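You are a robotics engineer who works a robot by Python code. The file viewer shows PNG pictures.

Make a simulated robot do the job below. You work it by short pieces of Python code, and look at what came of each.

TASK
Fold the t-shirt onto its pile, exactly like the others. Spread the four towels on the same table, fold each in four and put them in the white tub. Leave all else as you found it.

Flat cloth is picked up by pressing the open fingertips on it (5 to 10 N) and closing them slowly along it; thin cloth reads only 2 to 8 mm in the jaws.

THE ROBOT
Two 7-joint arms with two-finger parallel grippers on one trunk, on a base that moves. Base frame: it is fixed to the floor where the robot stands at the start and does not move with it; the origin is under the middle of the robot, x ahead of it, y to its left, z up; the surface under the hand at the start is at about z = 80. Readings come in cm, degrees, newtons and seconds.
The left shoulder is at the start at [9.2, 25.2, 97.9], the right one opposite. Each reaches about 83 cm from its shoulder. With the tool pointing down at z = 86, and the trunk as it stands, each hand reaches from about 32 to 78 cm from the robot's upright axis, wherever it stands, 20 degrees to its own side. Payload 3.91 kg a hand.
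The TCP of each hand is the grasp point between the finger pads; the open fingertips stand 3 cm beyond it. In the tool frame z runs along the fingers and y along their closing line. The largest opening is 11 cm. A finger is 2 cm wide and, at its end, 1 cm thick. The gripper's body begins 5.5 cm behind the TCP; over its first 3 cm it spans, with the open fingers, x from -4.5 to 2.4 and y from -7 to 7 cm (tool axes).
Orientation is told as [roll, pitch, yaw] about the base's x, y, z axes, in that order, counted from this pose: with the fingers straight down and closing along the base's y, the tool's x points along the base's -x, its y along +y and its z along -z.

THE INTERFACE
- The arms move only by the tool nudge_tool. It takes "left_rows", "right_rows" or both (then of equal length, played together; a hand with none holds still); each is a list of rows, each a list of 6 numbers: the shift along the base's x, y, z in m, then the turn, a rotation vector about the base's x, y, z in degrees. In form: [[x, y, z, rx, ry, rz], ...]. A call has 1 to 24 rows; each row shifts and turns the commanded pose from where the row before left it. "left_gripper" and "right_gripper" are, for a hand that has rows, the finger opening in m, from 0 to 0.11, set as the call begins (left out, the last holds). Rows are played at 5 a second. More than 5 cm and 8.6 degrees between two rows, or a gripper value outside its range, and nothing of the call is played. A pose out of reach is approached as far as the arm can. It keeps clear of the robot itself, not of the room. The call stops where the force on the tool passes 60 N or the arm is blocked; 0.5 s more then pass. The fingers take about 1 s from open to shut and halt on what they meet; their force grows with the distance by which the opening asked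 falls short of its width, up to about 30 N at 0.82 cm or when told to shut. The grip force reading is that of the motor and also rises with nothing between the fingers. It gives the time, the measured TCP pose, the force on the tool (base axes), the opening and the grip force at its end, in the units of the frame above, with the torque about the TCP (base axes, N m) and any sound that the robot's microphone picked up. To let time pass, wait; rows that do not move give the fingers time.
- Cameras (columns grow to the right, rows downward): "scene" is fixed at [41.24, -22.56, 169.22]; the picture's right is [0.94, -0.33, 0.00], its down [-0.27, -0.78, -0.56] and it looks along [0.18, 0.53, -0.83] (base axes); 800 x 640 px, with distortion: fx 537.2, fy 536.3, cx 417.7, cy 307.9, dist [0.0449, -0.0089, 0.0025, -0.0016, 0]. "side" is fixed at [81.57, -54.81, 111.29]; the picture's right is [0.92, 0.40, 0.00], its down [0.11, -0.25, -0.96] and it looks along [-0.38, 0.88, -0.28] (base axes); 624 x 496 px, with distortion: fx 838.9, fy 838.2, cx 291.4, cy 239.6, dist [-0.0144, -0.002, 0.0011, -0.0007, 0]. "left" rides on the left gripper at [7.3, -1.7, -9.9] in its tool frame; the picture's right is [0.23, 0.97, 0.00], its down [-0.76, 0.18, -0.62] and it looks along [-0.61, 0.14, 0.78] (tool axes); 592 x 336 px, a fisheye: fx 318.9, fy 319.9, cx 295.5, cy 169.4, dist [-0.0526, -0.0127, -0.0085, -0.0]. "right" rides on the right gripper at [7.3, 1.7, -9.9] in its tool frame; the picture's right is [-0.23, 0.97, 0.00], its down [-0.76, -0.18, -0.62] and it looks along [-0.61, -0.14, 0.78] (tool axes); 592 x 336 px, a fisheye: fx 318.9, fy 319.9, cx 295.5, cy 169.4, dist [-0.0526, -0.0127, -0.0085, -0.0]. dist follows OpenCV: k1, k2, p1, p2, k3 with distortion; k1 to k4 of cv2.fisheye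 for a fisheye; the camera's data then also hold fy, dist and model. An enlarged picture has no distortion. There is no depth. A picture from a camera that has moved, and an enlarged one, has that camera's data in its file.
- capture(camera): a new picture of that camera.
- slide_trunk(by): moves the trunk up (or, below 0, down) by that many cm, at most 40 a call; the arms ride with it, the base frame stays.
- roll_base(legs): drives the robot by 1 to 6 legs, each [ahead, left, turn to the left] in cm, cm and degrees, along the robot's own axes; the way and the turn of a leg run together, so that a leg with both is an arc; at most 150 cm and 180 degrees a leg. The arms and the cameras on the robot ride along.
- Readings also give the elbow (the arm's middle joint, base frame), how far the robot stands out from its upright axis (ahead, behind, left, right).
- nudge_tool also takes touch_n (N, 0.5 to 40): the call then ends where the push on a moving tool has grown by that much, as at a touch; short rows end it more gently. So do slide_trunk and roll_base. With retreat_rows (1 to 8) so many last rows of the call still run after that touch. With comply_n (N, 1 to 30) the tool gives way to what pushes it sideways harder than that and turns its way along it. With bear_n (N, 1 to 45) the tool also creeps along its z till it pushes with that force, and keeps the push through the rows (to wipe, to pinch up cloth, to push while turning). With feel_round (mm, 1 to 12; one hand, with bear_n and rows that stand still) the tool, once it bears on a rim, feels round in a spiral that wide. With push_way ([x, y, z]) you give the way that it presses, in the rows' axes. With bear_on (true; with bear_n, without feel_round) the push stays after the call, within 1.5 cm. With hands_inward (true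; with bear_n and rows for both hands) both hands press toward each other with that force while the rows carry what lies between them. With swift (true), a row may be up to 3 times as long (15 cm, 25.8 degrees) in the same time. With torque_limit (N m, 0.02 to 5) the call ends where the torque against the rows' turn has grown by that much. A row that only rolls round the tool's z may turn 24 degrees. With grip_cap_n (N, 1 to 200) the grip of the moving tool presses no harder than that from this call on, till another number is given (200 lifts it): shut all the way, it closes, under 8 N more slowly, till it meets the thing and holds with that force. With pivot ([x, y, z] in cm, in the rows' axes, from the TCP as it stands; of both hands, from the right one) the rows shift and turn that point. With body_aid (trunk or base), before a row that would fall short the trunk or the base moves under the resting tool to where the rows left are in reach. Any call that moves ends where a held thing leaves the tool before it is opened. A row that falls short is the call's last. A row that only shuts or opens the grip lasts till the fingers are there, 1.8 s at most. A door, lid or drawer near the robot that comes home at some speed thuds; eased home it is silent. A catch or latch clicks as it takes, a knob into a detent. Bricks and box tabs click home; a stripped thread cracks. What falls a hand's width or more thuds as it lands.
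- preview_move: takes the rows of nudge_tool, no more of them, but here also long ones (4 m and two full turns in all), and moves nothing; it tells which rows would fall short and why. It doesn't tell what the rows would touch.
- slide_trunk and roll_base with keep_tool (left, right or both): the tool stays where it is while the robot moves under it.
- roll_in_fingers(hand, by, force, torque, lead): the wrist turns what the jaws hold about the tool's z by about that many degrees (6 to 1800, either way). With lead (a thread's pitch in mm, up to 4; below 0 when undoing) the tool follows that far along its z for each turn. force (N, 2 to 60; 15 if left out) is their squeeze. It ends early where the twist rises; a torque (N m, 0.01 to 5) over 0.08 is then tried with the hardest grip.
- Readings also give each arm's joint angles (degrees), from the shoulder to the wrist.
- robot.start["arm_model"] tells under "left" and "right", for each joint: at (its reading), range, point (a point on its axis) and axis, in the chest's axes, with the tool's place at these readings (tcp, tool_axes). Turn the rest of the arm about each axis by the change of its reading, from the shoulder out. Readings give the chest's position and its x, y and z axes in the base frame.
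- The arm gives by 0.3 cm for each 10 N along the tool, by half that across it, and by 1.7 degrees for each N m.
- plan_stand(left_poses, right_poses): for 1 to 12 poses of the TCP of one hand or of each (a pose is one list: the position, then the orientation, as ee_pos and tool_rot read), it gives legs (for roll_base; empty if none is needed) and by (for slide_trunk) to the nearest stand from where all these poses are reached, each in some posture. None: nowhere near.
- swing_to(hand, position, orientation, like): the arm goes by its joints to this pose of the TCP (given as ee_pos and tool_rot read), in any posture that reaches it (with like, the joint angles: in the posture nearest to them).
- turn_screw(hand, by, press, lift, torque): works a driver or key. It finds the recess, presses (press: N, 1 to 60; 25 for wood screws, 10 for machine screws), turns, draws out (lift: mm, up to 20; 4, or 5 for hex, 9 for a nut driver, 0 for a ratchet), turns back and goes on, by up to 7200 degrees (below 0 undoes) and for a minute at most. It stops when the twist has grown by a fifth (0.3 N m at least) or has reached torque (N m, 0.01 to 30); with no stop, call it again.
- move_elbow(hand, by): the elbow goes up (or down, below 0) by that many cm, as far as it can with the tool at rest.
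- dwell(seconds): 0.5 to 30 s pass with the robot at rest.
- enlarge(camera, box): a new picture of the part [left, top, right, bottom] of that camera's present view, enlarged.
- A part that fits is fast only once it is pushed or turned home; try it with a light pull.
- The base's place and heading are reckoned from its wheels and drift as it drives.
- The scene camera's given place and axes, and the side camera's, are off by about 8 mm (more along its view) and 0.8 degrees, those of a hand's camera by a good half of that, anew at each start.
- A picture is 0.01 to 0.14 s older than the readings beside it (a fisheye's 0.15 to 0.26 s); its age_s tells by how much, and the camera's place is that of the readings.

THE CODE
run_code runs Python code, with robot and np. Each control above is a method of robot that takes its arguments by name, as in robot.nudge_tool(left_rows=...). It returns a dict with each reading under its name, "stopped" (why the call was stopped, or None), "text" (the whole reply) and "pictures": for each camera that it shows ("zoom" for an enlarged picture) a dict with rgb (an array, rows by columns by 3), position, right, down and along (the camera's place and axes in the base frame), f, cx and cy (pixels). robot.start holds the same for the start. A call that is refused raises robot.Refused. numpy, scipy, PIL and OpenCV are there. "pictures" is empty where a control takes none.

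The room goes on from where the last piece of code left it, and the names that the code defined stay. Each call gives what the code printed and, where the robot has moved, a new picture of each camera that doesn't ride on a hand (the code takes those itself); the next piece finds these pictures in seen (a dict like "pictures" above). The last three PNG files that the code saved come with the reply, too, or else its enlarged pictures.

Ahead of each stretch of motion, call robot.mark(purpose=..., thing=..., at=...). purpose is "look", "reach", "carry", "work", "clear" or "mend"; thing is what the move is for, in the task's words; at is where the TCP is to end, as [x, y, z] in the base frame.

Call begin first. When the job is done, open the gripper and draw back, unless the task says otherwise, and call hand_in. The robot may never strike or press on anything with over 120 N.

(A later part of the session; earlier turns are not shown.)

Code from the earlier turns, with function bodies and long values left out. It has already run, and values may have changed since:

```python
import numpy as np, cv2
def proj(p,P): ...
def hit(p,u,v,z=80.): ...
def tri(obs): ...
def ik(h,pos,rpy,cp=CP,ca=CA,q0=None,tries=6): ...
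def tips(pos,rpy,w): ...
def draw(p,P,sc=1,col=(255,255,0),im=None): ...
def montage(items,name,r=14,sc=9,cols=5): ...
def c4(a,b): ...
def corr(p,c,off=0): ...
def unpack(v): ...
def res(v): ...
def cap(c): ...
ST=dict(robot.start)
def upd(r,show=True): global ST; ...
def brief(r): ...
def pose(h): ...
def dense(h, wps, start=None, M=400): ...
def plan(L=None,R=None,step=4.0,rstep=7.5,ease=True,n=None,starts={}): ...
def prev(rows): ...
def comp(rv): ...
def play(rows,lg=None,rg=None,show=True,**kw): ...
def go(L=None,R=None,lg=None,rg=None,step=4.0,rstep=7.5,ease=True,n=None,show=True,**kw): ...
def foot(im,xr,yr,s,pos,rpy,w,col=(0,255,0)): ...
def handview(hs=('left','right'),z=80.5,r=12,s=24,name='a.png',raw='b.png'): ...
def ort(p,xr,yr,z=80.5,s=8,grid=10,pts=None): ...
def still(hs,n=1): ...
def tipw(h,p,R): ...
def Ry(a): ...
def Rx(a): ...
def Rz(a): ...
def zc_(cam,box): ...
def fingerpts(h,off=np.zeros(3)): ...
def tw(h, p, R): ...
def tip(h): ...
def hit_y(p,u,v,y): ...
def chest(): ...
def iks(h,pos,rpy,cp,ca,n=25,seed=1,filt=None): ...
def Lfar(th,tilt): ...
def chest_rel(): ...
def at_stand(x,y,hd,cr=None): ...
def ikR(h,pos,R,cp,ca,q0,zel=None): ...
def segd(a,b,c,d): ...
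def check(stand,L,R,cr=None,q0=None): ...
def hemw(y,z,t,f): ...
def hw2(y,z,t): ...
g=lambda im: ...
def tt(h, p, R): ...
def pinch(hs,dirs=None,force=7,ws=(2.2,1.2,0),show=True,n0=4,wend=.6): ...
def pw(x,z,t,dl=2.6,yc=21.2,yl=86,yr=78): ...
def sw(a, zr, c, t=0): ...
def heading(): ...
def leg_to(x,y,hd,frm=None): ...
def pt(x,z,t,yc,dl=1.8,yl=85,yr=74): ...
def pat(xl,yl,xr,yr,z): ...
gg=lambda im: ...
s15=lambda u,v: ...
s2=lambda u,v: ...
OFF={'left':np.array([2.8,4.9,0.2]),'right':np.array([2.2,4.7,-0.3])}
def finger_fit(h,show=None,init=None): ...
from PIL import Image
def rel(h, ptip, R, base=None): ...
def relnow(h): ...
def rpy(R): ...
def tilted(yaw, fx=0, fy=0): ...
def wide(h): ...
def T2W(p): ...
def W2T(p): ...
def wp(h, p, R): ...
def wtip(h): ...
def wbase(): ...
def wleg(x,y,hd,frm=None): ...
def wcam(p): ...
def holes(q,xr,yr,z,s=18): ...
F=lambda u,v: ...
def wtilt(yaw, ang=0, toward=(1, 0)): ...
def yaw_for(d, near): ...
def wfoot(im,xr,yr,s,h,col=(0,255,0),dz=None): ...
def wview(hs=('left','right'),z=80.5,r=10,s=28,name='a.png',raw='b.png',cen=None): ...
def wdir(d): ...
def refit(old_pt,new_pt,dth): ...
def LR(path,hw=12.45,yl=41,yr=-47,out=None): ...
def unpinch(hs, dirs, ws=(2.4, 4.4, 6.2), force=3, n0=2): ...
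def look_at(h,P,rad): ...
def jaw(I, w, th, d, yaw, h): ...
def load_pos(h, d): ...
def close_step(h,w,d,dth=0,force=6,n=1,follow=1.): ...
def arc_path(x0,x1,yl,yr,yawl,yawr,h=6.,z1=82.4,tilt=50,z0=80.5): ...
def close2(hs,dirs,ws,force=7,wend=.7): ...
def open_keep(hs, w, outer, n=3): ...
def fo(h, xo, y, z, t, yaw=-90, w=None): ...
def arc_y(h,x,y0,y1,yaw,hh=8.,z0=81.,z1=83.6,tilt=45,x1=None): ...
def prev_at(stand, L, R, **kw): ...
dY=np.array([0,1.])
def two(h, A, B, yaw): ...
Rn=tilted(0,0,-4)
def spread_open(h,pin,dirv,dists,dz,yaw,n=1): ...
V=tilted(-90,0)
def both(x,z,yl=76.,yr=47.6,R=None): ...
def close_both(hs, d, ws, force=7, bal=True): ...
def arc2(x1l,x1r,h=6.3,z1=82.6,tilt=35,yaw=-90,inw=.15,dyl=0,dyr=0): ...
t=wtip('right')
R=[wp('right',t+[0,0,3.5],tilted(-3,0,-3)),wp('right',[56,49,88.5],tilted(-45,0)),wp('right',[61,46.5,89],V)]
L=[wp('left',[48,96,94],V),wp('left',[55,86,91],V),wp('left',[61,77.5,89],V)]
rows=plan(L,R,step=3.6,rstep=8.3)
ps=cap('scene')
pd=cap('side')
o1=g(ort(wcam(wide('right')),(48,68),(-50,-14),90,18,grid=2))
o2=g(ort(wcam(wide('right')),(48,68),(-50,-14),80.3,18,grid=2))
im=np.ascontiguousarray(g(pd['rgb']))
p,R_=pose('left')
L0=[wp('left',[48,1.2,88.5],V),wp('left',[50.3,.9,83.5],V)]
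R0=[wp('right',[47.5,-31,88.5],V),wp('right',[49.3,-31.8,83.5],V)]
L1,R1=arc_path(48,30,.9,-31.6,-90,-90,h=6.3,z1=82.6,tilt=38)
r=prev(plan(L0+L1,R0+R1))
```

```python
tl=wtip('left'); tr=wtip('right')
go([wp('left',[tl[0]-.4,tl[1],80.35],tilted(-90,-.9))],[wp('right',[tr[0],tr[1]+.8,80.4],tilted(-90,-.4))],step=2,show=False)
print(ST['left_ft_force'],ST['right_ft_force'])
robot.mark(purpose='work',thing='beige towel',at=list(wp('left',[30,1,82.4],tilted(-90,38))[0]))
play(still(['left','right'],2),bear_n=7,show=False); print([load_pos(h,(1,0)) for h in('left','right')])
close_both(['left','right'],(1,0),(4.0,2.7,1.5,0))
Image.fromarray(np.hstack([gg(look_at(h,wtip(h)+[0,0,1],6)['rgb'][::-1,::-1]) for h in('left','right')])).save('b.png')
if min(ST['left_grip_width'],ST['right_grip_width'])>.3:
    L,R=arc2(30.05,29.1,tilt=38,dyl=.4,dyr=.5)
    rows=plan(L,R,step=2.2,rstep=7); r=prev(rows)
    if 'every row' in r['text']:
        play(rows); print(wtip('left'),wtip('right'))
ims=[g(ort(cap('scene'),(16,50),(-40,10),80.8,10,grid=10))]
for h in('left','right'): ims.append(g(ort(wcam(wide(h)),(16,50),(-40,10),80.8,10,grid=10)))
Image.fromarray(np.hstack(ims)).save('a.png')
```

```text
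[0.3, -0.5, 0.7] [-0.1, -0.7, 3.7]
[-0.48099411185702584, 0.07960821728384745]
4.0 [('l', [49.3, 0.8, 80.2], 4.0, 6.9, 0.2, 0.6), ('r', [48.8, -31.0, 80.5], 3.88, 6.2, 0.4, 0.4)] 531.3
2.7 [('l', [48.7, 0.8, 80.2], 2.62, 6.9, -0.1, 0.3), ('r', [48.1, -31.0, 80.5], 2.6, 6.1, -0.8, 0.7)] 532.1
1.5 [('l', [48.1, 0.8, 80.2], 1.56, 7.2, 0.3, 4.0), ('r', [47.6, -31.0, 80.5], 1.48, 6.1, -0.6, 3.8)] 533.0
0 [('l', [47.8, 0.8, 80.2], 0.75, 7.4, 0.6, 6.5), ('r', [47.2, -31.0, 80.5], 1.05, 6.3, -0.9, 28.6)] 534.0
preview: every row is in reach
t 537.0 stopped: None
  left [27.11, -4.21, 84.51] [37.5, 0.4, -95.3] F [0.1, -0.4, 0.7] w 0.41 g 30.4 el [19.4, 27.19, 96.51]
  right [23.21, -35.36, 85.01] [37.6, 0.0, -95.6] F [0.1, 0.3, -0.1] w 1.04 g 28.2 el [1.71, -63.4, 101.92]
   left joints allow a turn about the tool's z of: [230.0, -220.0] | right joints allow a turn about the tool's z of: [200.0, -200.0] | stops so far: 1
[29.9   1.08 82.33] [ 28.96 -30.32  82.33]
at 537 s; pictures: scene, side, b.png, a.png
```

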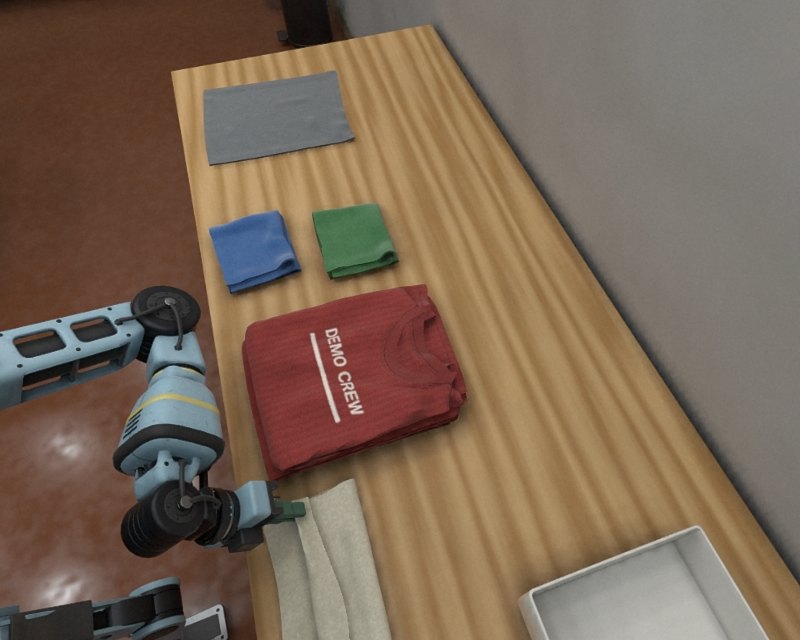

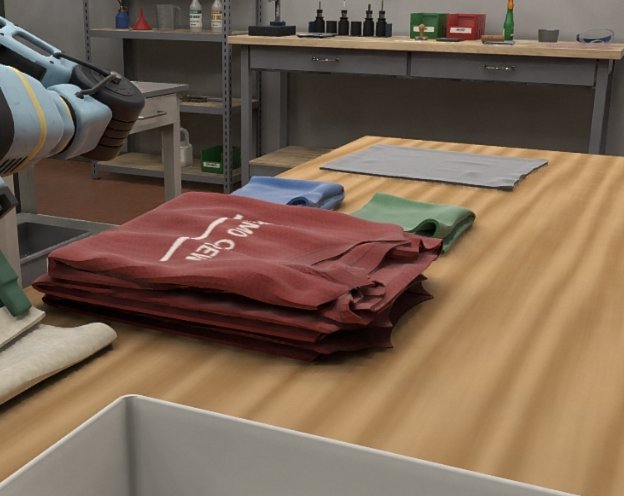

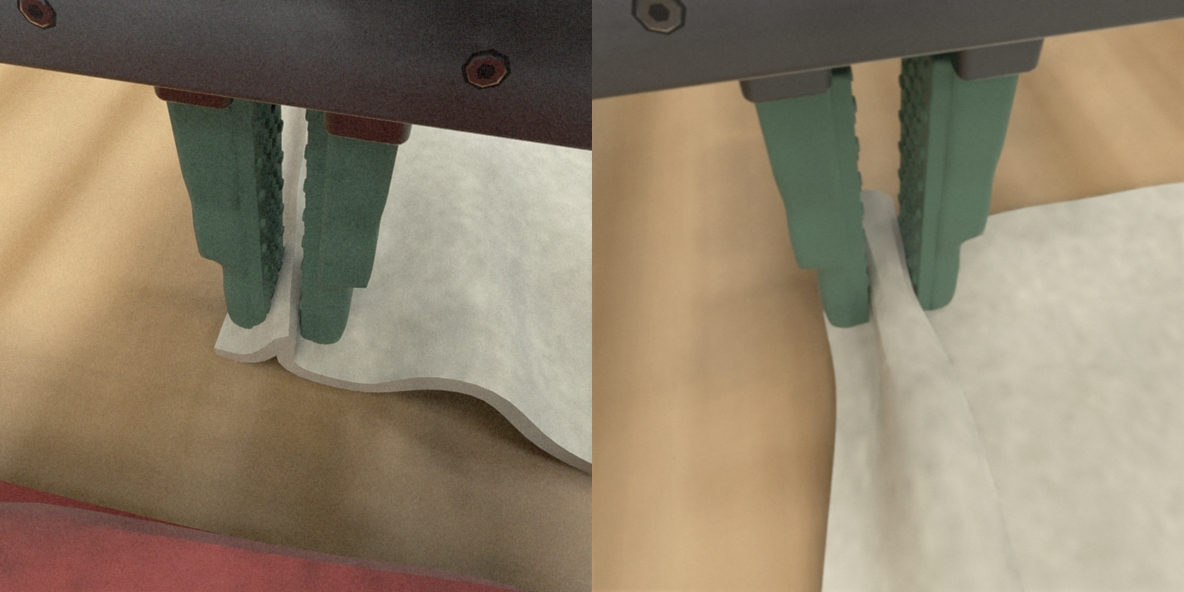

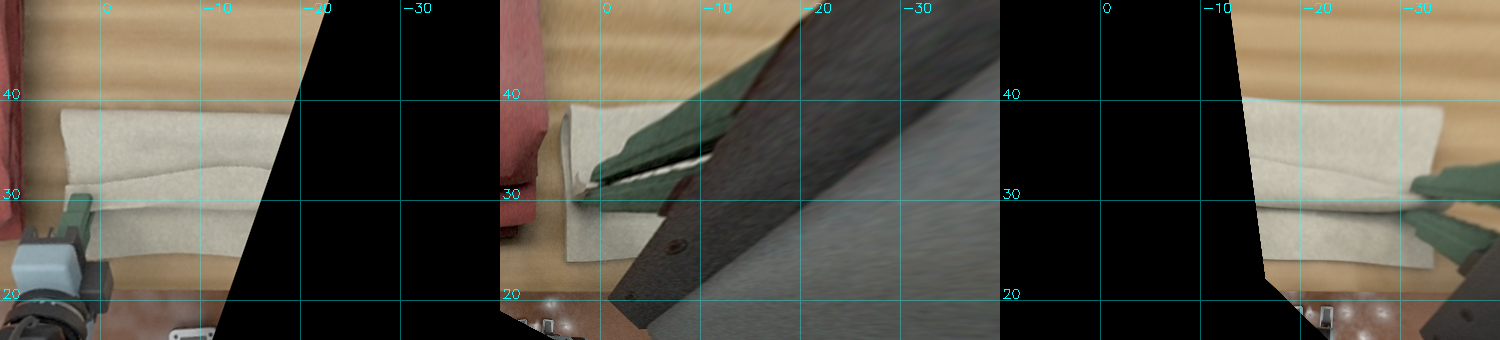

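```python
open_keep(['left','right'],6.5,(.8,0,.6))
path=[(35.5,1.8,84.6,20),(35.4,4,82.5,2),(35,4.5,81.55,-5),(31,4.2,81.4,-6),(27,3.6,81.4,-7),(26.2,3.4,84.5,-5)]
L=[fo('left',x,1.1-dy,z,t) for x,dy,z,t in path]; R=[fo('right',x-.3,-30.3+dy,z,t) for x,dy,z,t in path]
r=prev(plan(L,R,step=2.2))
if 'every row' in r['text']:
    go(L[:3],R[:3],step=2.5,rstep=8.2,show=False); print(ST['left_ft_force'],ST['right_ft_force'],ST['left_elbow'])
    go(L[3:],R[3:],step=1.8)
    ims=[g(ort(cap('scene'),(16,50),(-40,10),80.8,10,grid=10))]
    for h in('left','right'): ims.append(g(ort(wcam(wide(h)),(16,50),(-40,10),80.8,10,grid=10)))
    Image.fromarray(np.hstack(ims)).save('a.png')
```

```text
preview: every row is in reach
[-0.2, -0.2, 0.5] [0.3, 0.4, 0.5] [23.09, 20.29, 99.31]
t 541.9 stopped: None
  left [21.46, -7.02, 87.66] [-5.1, 0.1, -95.4] F [0.0, -0.3, 0.0] w 6.46 g 0.1 el [23.71, 23.3, 102.28]
  right [18.87, -31.58, 88.04] [-4.4, 0.0, -95.6] F [0.0, 0.2, 0.7] w 6.48 g 0.1 el [8.31, -59.91, 103.51]
   left joints allow a turn about the tool's z of: [170.0, -170.0] | right joints allow a turn about the tool's z of: [180.0, -160.0] | stops so far: 1
at 542 s; pictures: scene, side, a.png
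```

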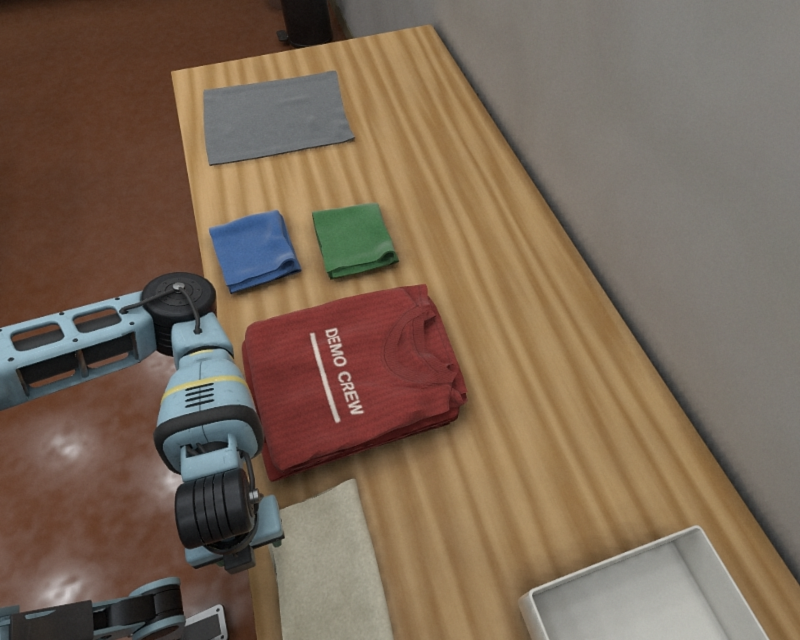

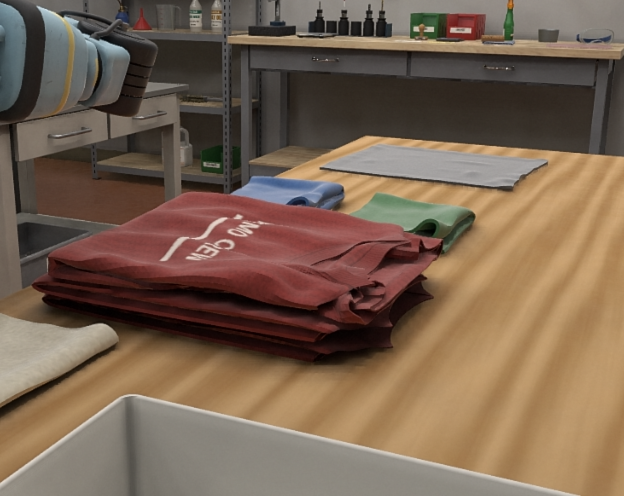

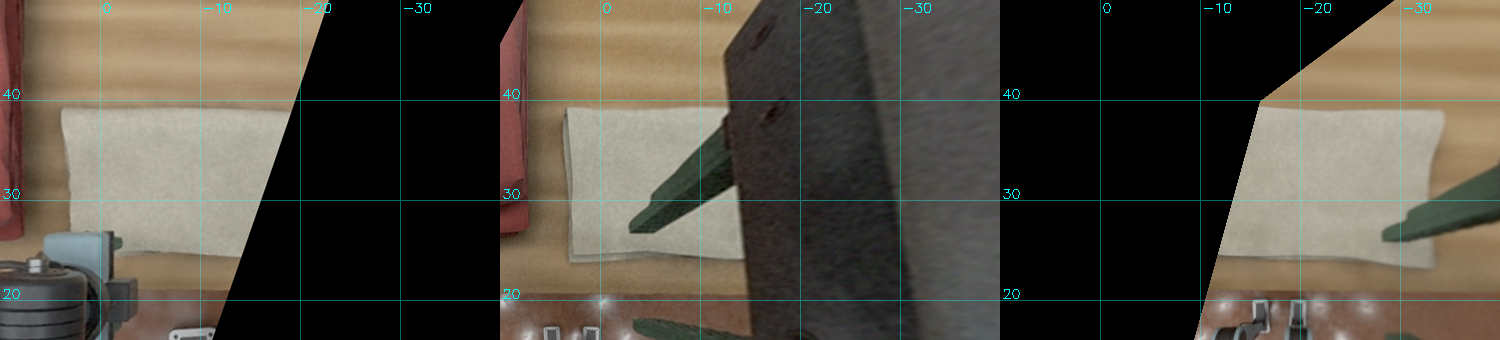

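```python
R0=[wp('right',[27,-15,88],tilted(-50,0)),wp('right',[31.3,-1.2,84.3],tilted(0,0))]
L0=[wp('left',[21,7,93],V),wp('left',[25,22,97],V)]
R1=[wp('right',[31.3,-1.2,80.8],tilted(0,0))]+arc_y('right',31.3,-3.5,-25.8,0,tilt=40)
r=prev(plan(L0+[L0[-1]]*len(R1),R0+R1))
if 'every row' in r['text']:
    robot.mark(purpose='reach',thing='beige towel',at=list(R1[0][0]))
    go(L0,R0,rg=6.2,step=3.6,rstep=8.2)
    P=wview(('right',),z=81,r=10,s=28,raw=None)
    Image.fromarray(np.hstack([gg(look_at(h,[31,2,81],9)['rgb'][::-1,::-1]) for h in('left','right')])).save('b.png')
```

```text
preview: every row is in reach
t 545.2 stopped: None
  left [26.05, 16.91, 99.78] [-0.1, 0.1, -95.3] F [0.1, -0.3, 0.2] w 6.46 g 0.1 el [11.48, 43.11, 111.71]
  right [30.1, -6.78, 87.66] [0.0, 0.1, -5.3] F [0.2, 0.0, 0.7] w 6.17 g 0.1 el [20.99, -36.3, 106.39]
   left joints allow a turn about the tool's z of: [140.0, -200.0] | right joints allow a turn about the tool's z of: [280.0, -70.0] | stops so far: 1
at 545 s; pictures: scene, side, a.png, b.png
```

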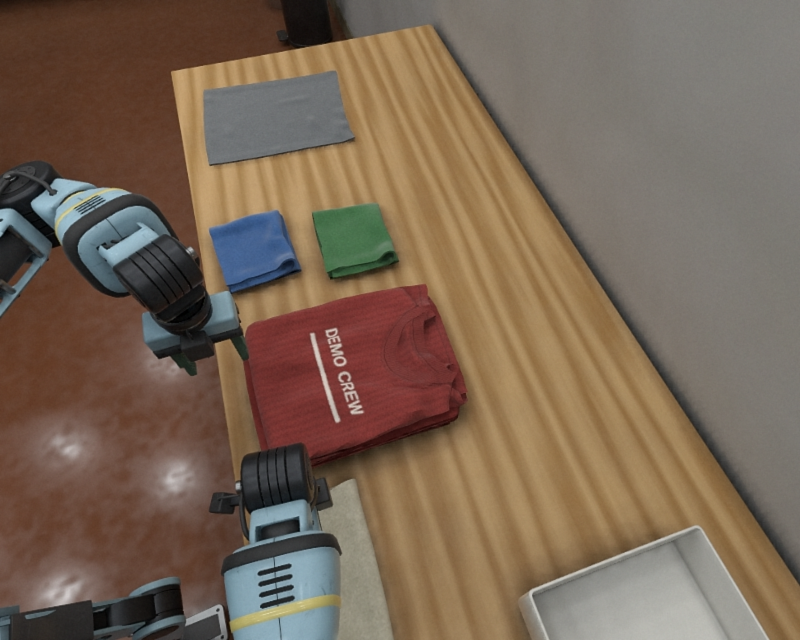

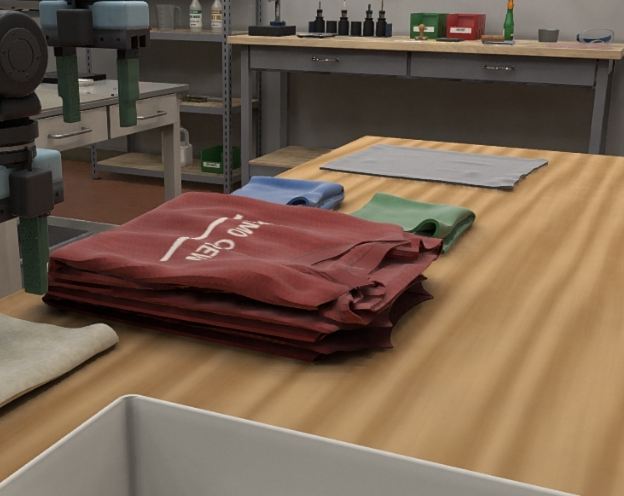

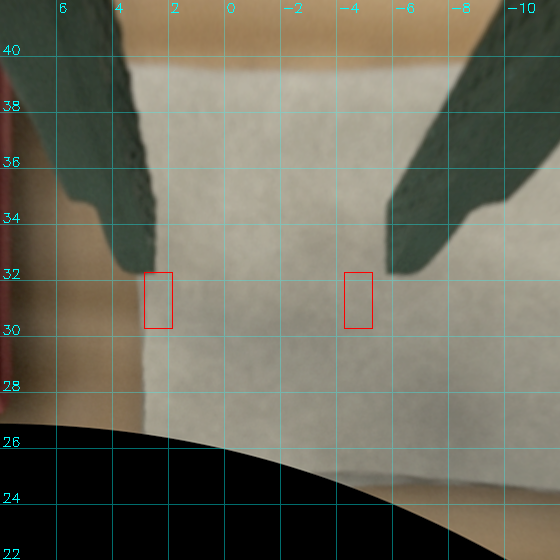

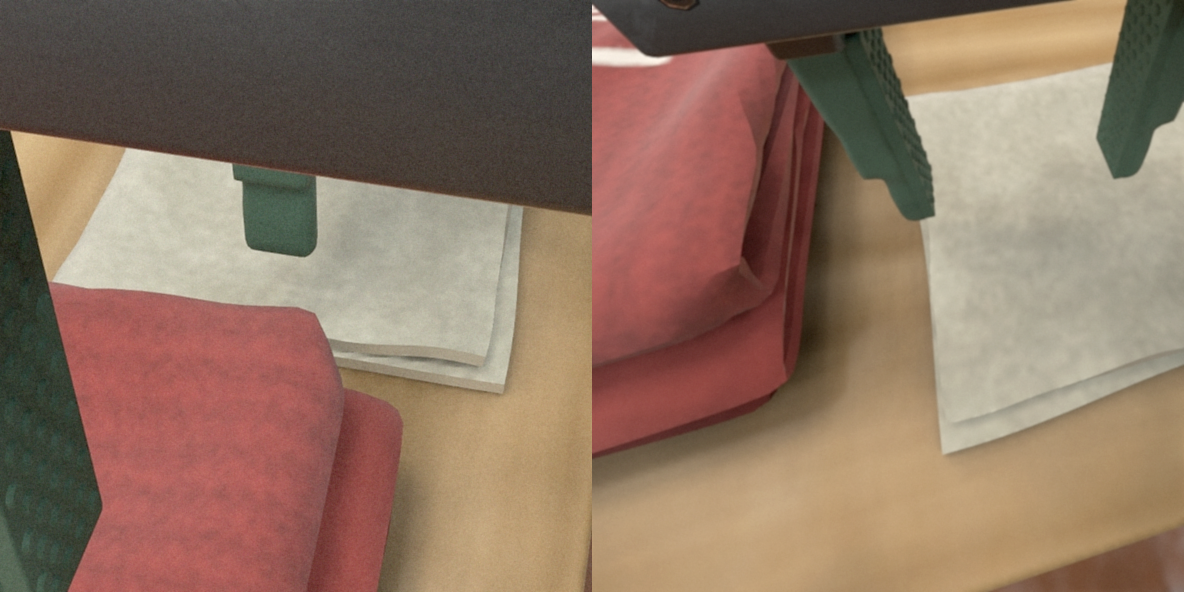

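```python
t=wtip('right')
go(None,[wp('right',[31.6,t[1],80.8],tilted(0,0,-.7))],step=2,show=False)
robot.mark(purpose='work',thing='beige towel',at=list(wp('right',[30.9,-25.8,83.7],tilted(0,0,40))[0]))
play(still(['right'],2),bear_n=8,show=False); print(load_pos('right',dY))
close_both(['right'],(0,1),(4.8,3.5,2.3,0),force=8)
im0=gg(look_at('right',[31,-3,81],9)['rgb'][::-1,::-1]); q0=zc_('side',[0,270,150,420])
t=wtip('right'); R1=arc_y('right',t[0],t[1],-25.8,0,hh=8.3,z0=80.7,z1=83.7,tilt=40,x1=30.9)
if ST['right_grip_width']>.85:
    r=go(None,R1,step=2.2,rstep=7); print(wtip('right'))
im1=gg(look_at('right',[31,-24,82],11)['rgb'][::-1,::-1]); o0=g(ort(wcam(wide('right')),(17,47),(-40,-4),82,14,grid=2))
Image.fromarray(o0).save('a.png')
Image.fromarray(np.hstack([im0,im1])).save('b.png')
```

```text
0.7212195517350765
4.8 [('r', [31.6, -1.7, 80.7], 4.69, 6.8, -0.6, 0.1)] 547.6
3.5 [('r', [31.6, -2.3, 80.7], 3.43, 7.2, -0.2, 0.3)] 548.4
2.3 [('r', [31.6, -2.9, 80.7], 2.33, 6.9, -0.2, 2.2)] 549.3
0 [('r', [31.6, -3.7, 80.7], 1.02, 7.5, -0.1, 28.4)] 550.4
t 553.9 stopped: None
  left [26.04, 16.89, 99.79] [-0.1, 0.1, -95.3] F [0.0, -0.5, 0.3] w 6.46 g 0.1 el [11.48, 43.11, 111.71]
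  right [27.2, -33.22, 85.96] [39.6, 0.1, -5.5] F [0.7, 0.5, 1.0] w 0.95 g 26.8 el [1.58, -63.9, 103.01]
   right joints allow a turn about the tool's z of: [320.0, -30.0] | stops so far: 1
[ 30.9  -25.9   83.35]
at 554 s; pictures: scene, side, a.png, b.png
```

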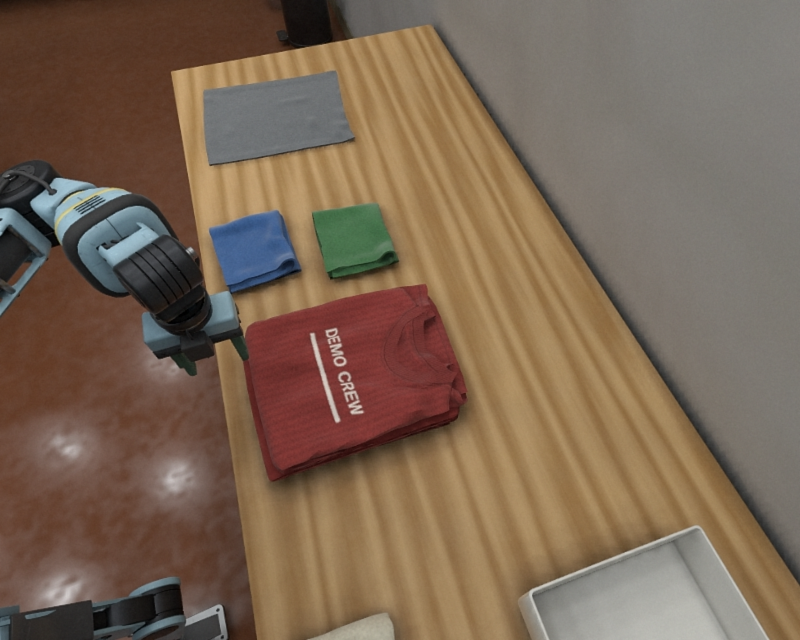

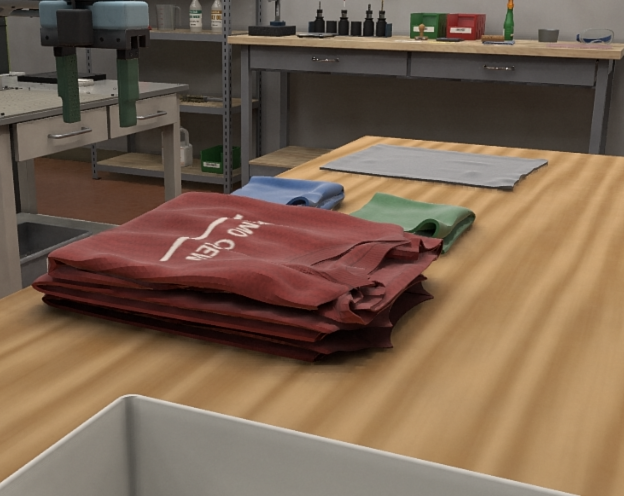

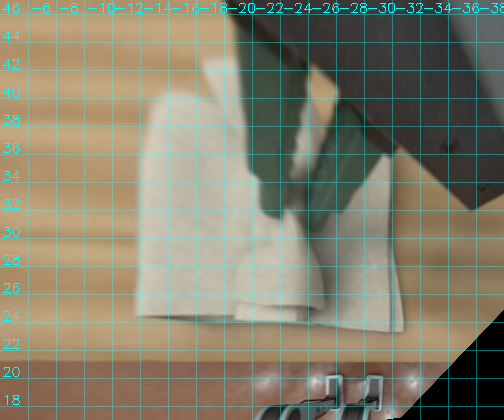

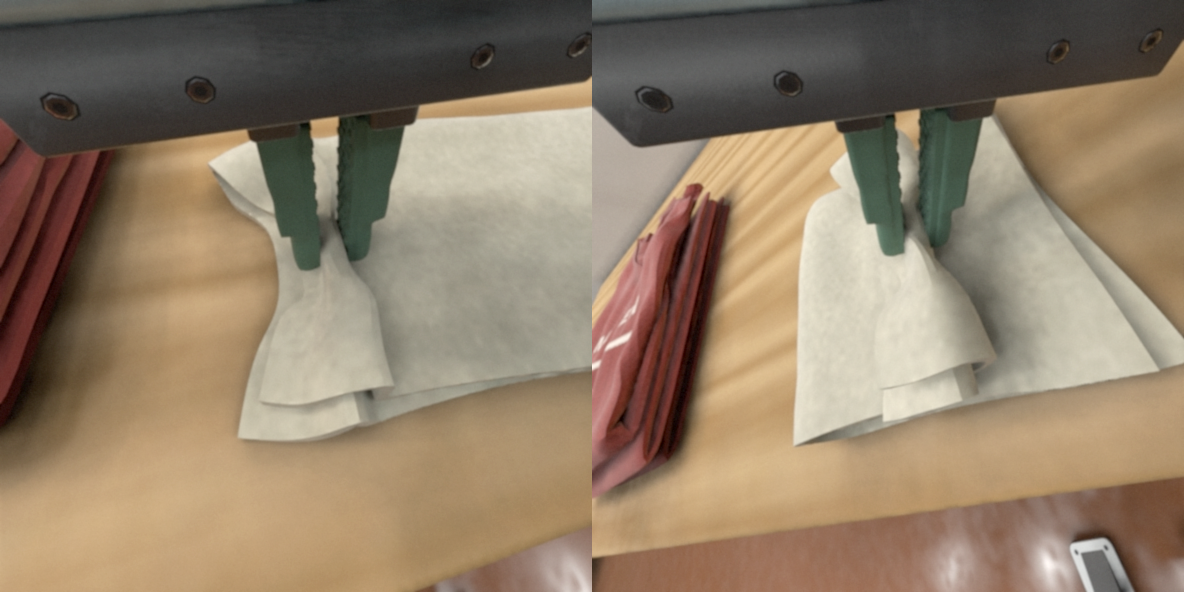

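```python
open_keep(['right'],3.6,(0,.77,.64),n=2)
t=wtip('right')
go(None,[wp('right',t+[0,-.6,2.6],tilted(0,0,33)),wp('right',[31,-22,88],tilted(0,0,15)),wp('right',[31.1,-19.3,86.5],tilted(0,0,-3))],step=2.4,rstep=8.2,show=False)
o0=g(ort(wcam(wide('right')),(17,47),(-40,-4),82.5,14,grid=2))
Image.fromarray(o0).save('a.png')
Image.fromarray(gg(look_at('right',[31,-22,83],9)['rgb'][::-1,::-1])).save('b.png')
```

```text
at 556 s; pictures: scene, side, a.png, b.png
```

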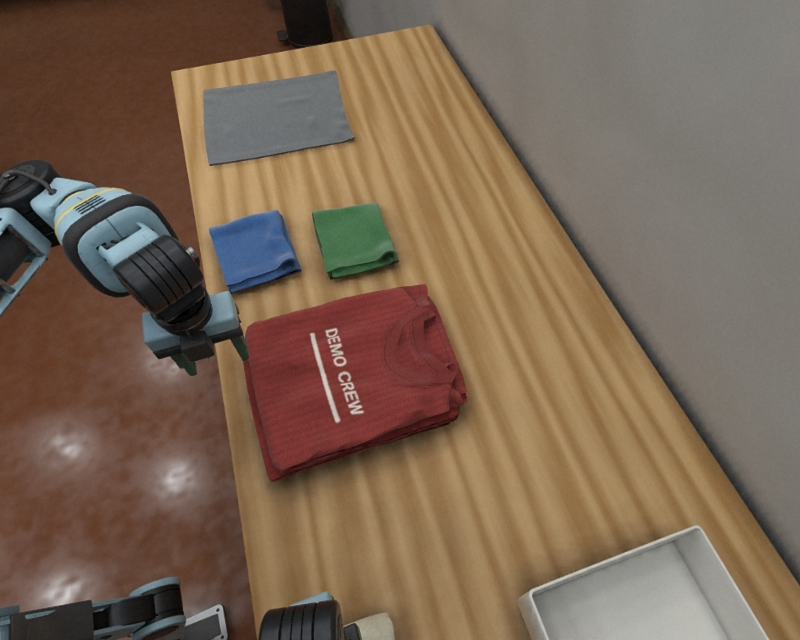

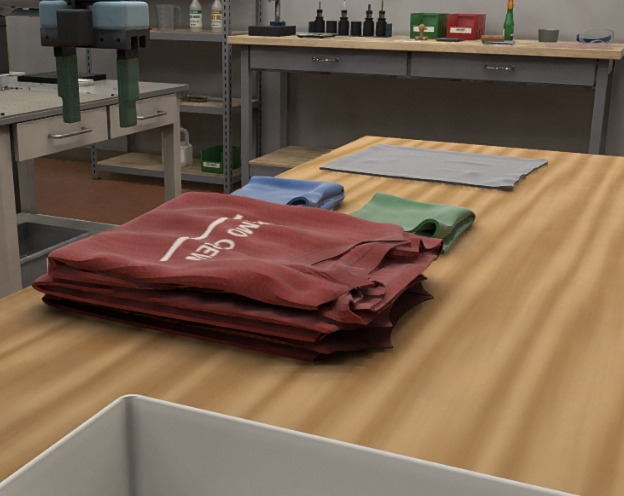

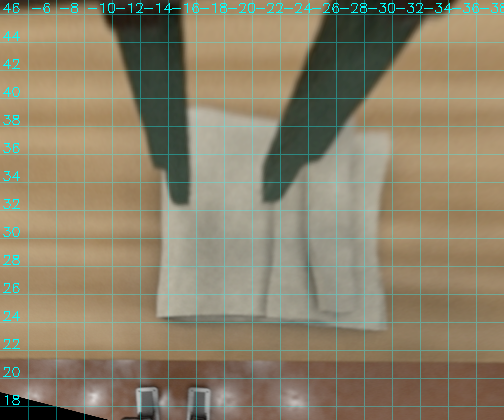

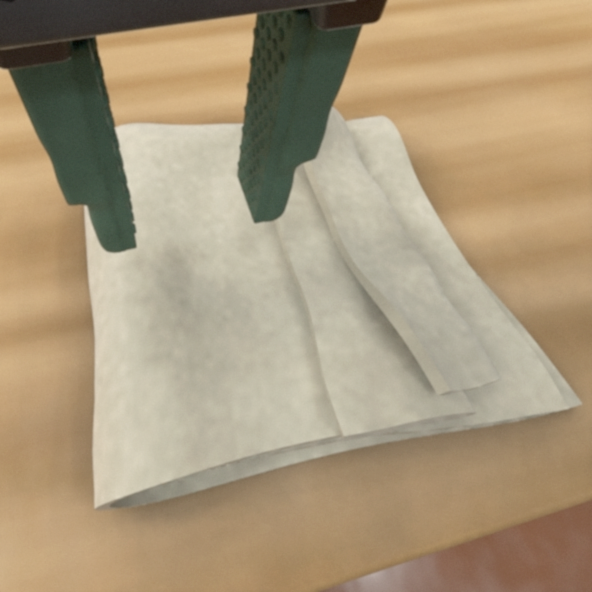

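```python
go(None,[wp('right',[31.2,-20.6,84.5],Rn),wp('right',[31.2,-20.8,81.65],Rn)],rg=.5,step=1.6,show=False)
play(still(['right'],1),bear_n=4,show=False); t=wtip('right'); print(t,ST['right_ft_force'])
pin=t+[0,.75,-.1]
spread_open('right',pin,(0,-1),(4,7,9.5),(.4,.6,.7),0)
Image.fromarray(gg(look_at('right',[31,-24,82],10)['rgb'][::-1,::-1])).save('b.png')
Image.fromarray(g(ort(wcam(wide('right')),(17,47),(-40,-4),82,14,grid=2))).save('a.png')
```

```text
[ 31.19 -20.73  81.63] [0.2, 0.5, 2.6]
4 [ 31.16 -22.03  81.66] [0.3, -0.7, 2.7] -0.6
7 [ 31.24 -23.51  81.87] [-0.4, -0.6, 2.3] -1.5
9.5 [ 31.18 -24.65  81.88] [0.4, 0.1, 2.6] -3.9
at 561 s; pictures: scene, side, b.png, a.png
```

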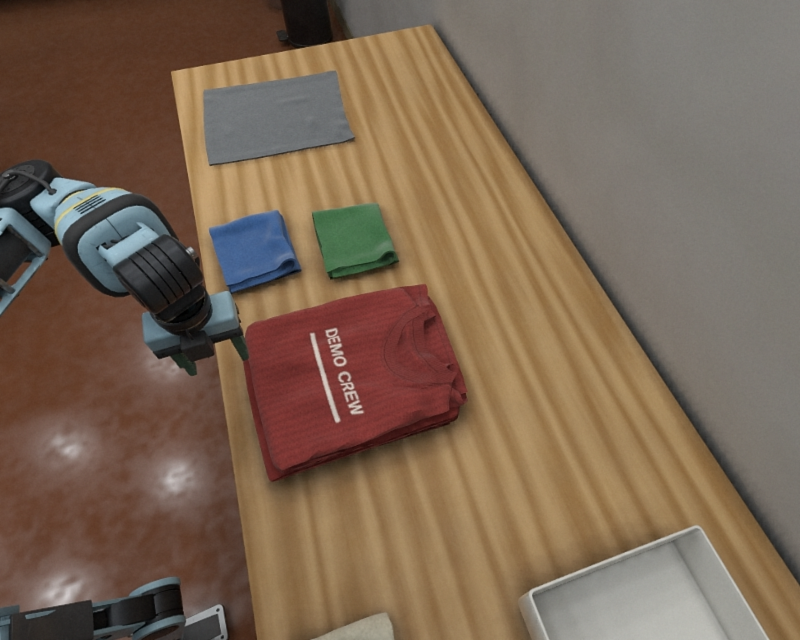

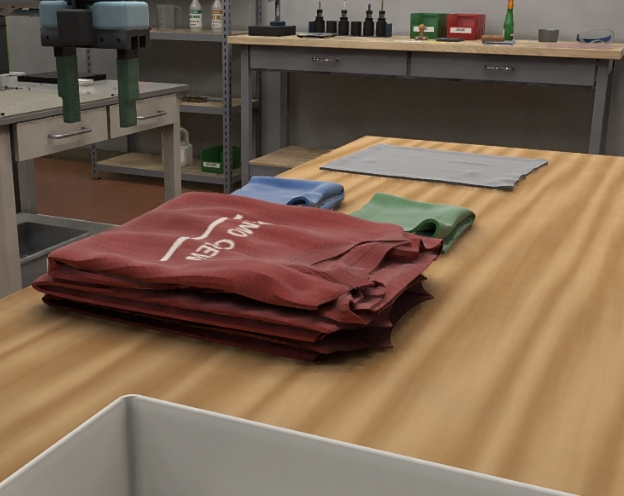

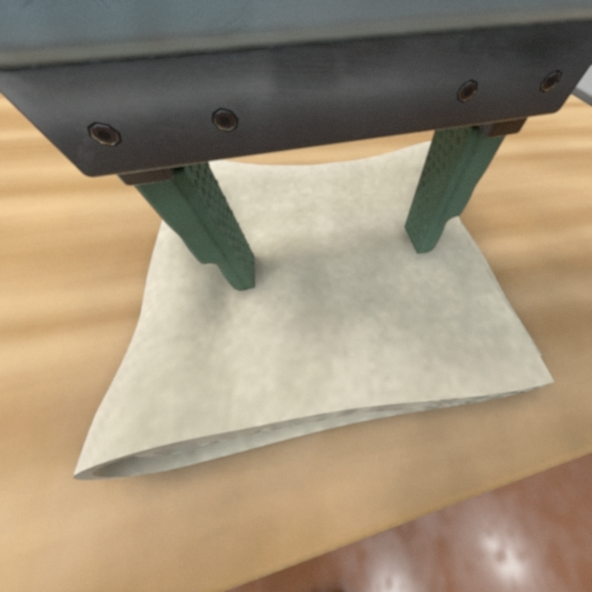

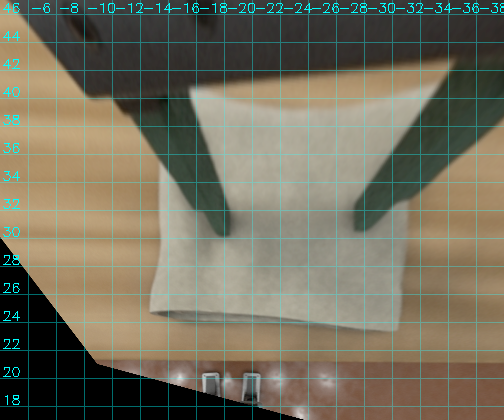

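```python
t=wtip('right')
robot.mark(purpose='reach',thing='grey towel',at=list(wp('right',[57,86.7,80.4],V)[0]))
R=[wp('right',t+[0,0,3.5],tilted(-3,0,-3)),wp('right',[37,-24,90.5],tilted(-45,0)),wp('right',[43,-23.5,93],V)]
L=[wp('left',[26,21,97],V),wp('left',[35,10,95],V),wp('left',[43,1,93],V)]
rows=plan(L,R,step=3.6,rstep=8.3); r=prev(rows)
if 'every row' in r['text']:
    k=3; play({h:v[:k] for h,v in rows.items()},show=False); play({h:v[k:] for h,v in rows.items()},lg=5.3,rg=5.3)
    ims=[g(ort(wcam(wide(h)),(15,50),(-42,-6),82,12,grid=10)) for h in('left','right')]
    Image.fromarray(np.hstack(ims)).save('b.png')
    r=upd(robot.roll_base(legs=[wleg(-8,102,0)])); print(wbase(),wtip('left'),wtip('right'))
    ims=[g(ort(cap('scene'),(15,70),(70,130),80.5,8,grid=10))]
    for h in('left','right'): ims.append(g(ort(wcam(wide(h)),(15,70),(70,130),80.5,8,grid=10)))
    Image.fromarray(np.hstack(ims)).save('a.png')
```

```text
preview: every row is in reach
t 564.4 stopped: None
  left [41.9, -5.77, 95.77] [0.2, 0.1, -95.8] F [0.2, 0.3, 0.3] w 5.25 g 0.1 el [26.0, 20.3, 109.91]
  right [39.67, -30.07, 96.23] [-0.2, 0.1, -95.6] F [-0.5, -0.4, 0.3] w 5.29 g 0.0 el [17.5, -50.92, 110.0]
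   left joints allow a turn about the tool's z of: [140.0, -200.0] | right joints allow a turn about the tool's z of: [210.0, -130.0] | stops so far: 1
t 574.0 stopped: None
  left [56.97, 101.72, 95.72] [0.2, 0.0, -96.2] F [0.2, -0.1, 0.5] w 5.25 g 0.0 el [41.19, 127.82, 109.91]
  right [54.54, 77.37, 96.21] [-0.2, 0.1, -95.8] F [0.4, 0.1, 0.2] w 5.29 g 0.0 el [32.19, 56.6, 110.0]
   stops so far: 1
[ -9.39 100.55  -0.58] [ 47.8  109.34  92.92] [47.66 84.87 92.91]
at 574 s; pictures: scene, side, b.png, a.png
```

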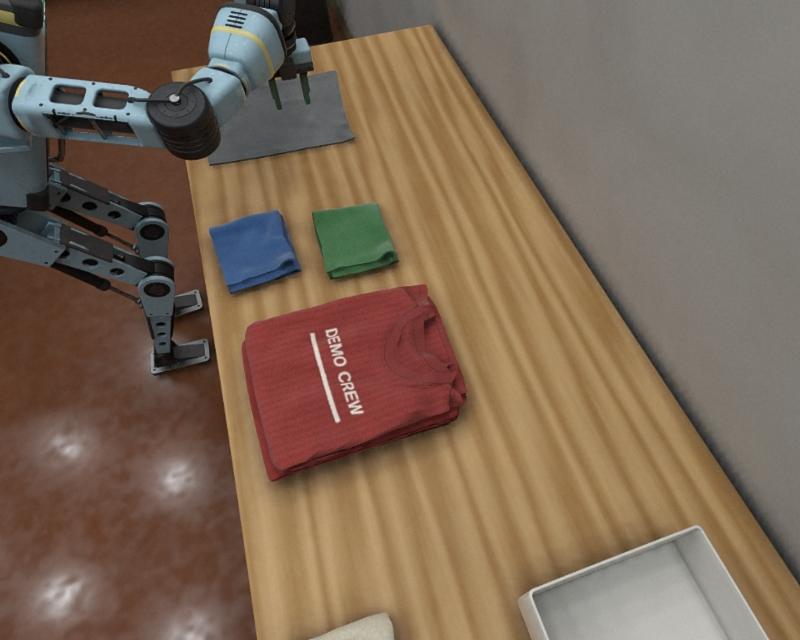

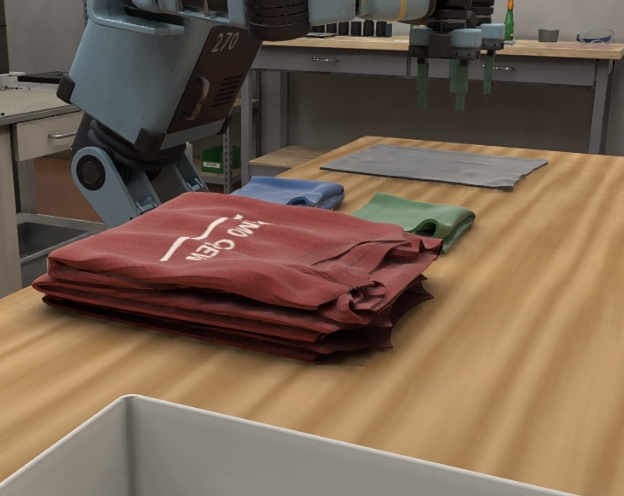

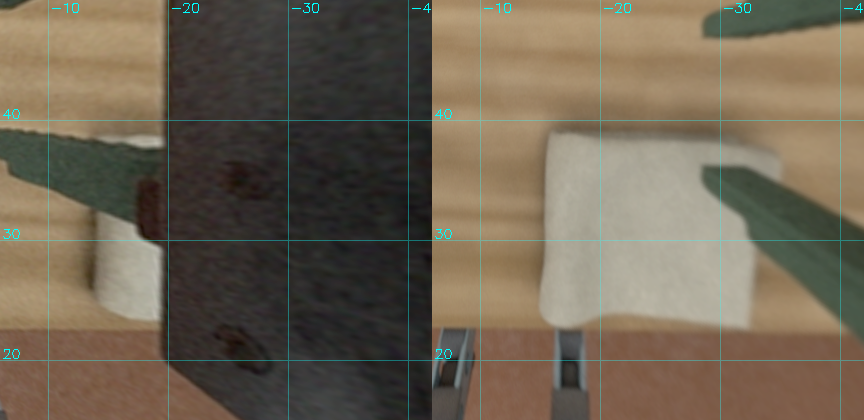

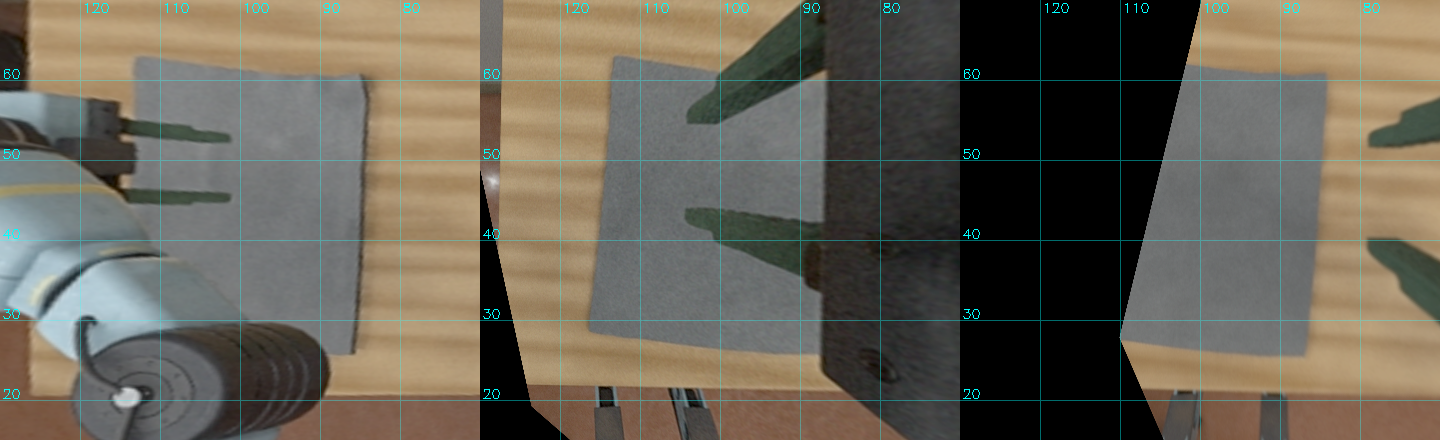

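```python
refit([44.5,100.2],[44.3,99.6],1.8); print(wbase())
Vg=tilted(-93,0)
L0=[wp('left',[55,110.5,87.5],Vg),wp('left',[59.2,111,83.5],Vg),wp('left',[59.2,111,80.3],Vg)]
R0=[wp('right',[54,86,87.5],Vg),wp('right',[57,86.6,83.5],Vg),wp('right',[57,86.6,80.3],Vg)]
r=prev(plan(L0,R0))
R2=[wp('right',[32,97,88],tilted(-50,0)),wp('right',[36.6,110.7,84.3],tilted(-3,0)),wp('right',[36.6,110.7,80.8],tilted(-3,0))]+arc_y('right',36.6,108,92,-3,tilt=40,hh=6.5)
L2=[wp('left',[32,122,91],Vg)]+[wp('left',[32,133,95],Vg)]*7
r=prev(plan(L2,R2))
```

```text
[-9.58 98.26  1.22]
preview: left hand would fall short: row 5, 6 (row 5: the arm is stretched; short by 1.0 cm and 0.0 degrees; the last pose is in reach with the trunk moved by -5.0 cm; with body_aid the robot looks for a place from which the rows are in reach)
preview: every row is in reach
at 574 s; pictures: scene, side
```

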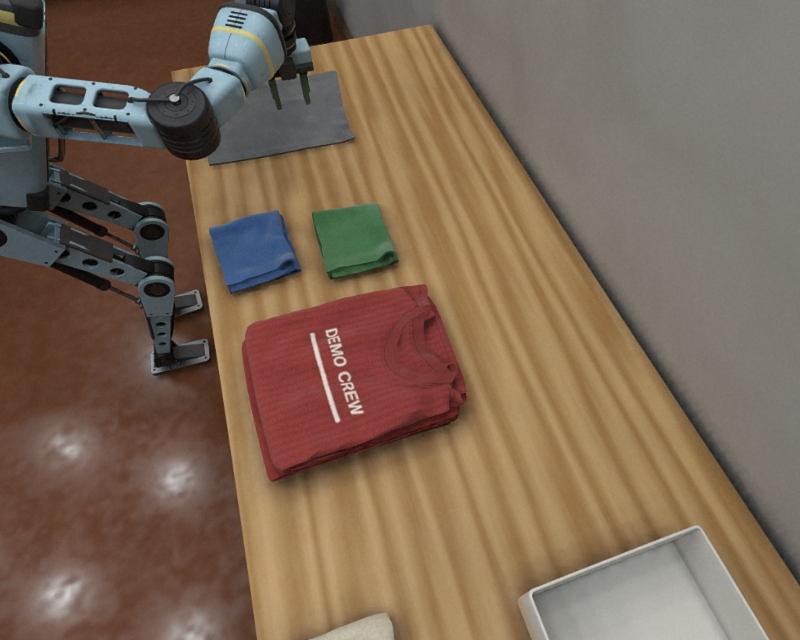

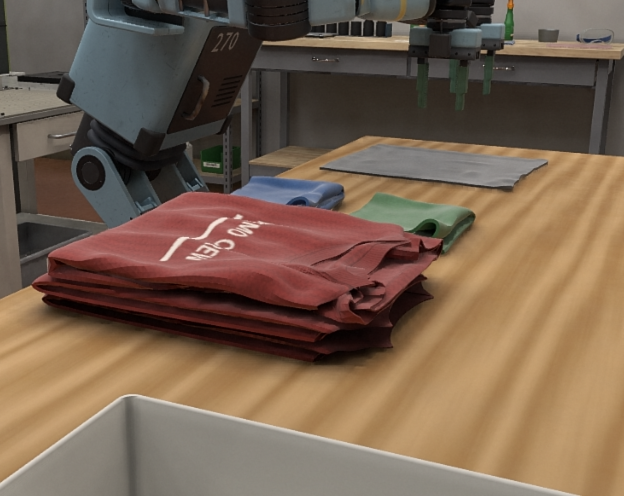

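```python
upd(robot.slide_trunk(by=-5),False)
L0=[wp('left',[55,110.5,86.3],Vg),wp('left',[59.2,111,83.5],Vg),wp('left',[59.2,111,80.3],Vg)]
R0=[wp('right',[54,86,86.3],Vg),wp('right',[57,86.6,83.5],Vg),wp('right',[57,86.6,80.3],Vg)]
r=prev(plan(L0,R0))
if 'every row' in r['text']:
    go(L0[:2],R0[:2],step=3)
    P=wview(z=80.5,r=10,s=28)
```

```text
preview: every row is in reach
t 576.9 stopped: None
  left [69.02, 102.4, 86.23] [0.2, 0.2, -100.0] F [-0.1, -0.2, 0.0] w 5.25 g 0.1 el [41.99, 117.4, 104.51]
  right [63.76, 78.44, 86.79] [0.0, 0.0, -100.0] F [0.3, 0.0, 0.4] w 5.29 g 0.1 el [36.2, 64.61, 103.91]
   left joints allow a turn about the tool's z of: [100.0, -240.0] | right joints allow a turn about the tool's z of: [220.0, -120.0] | stops so far: 1
at 577 s; pictures: scene, side, a.png, b.png
```

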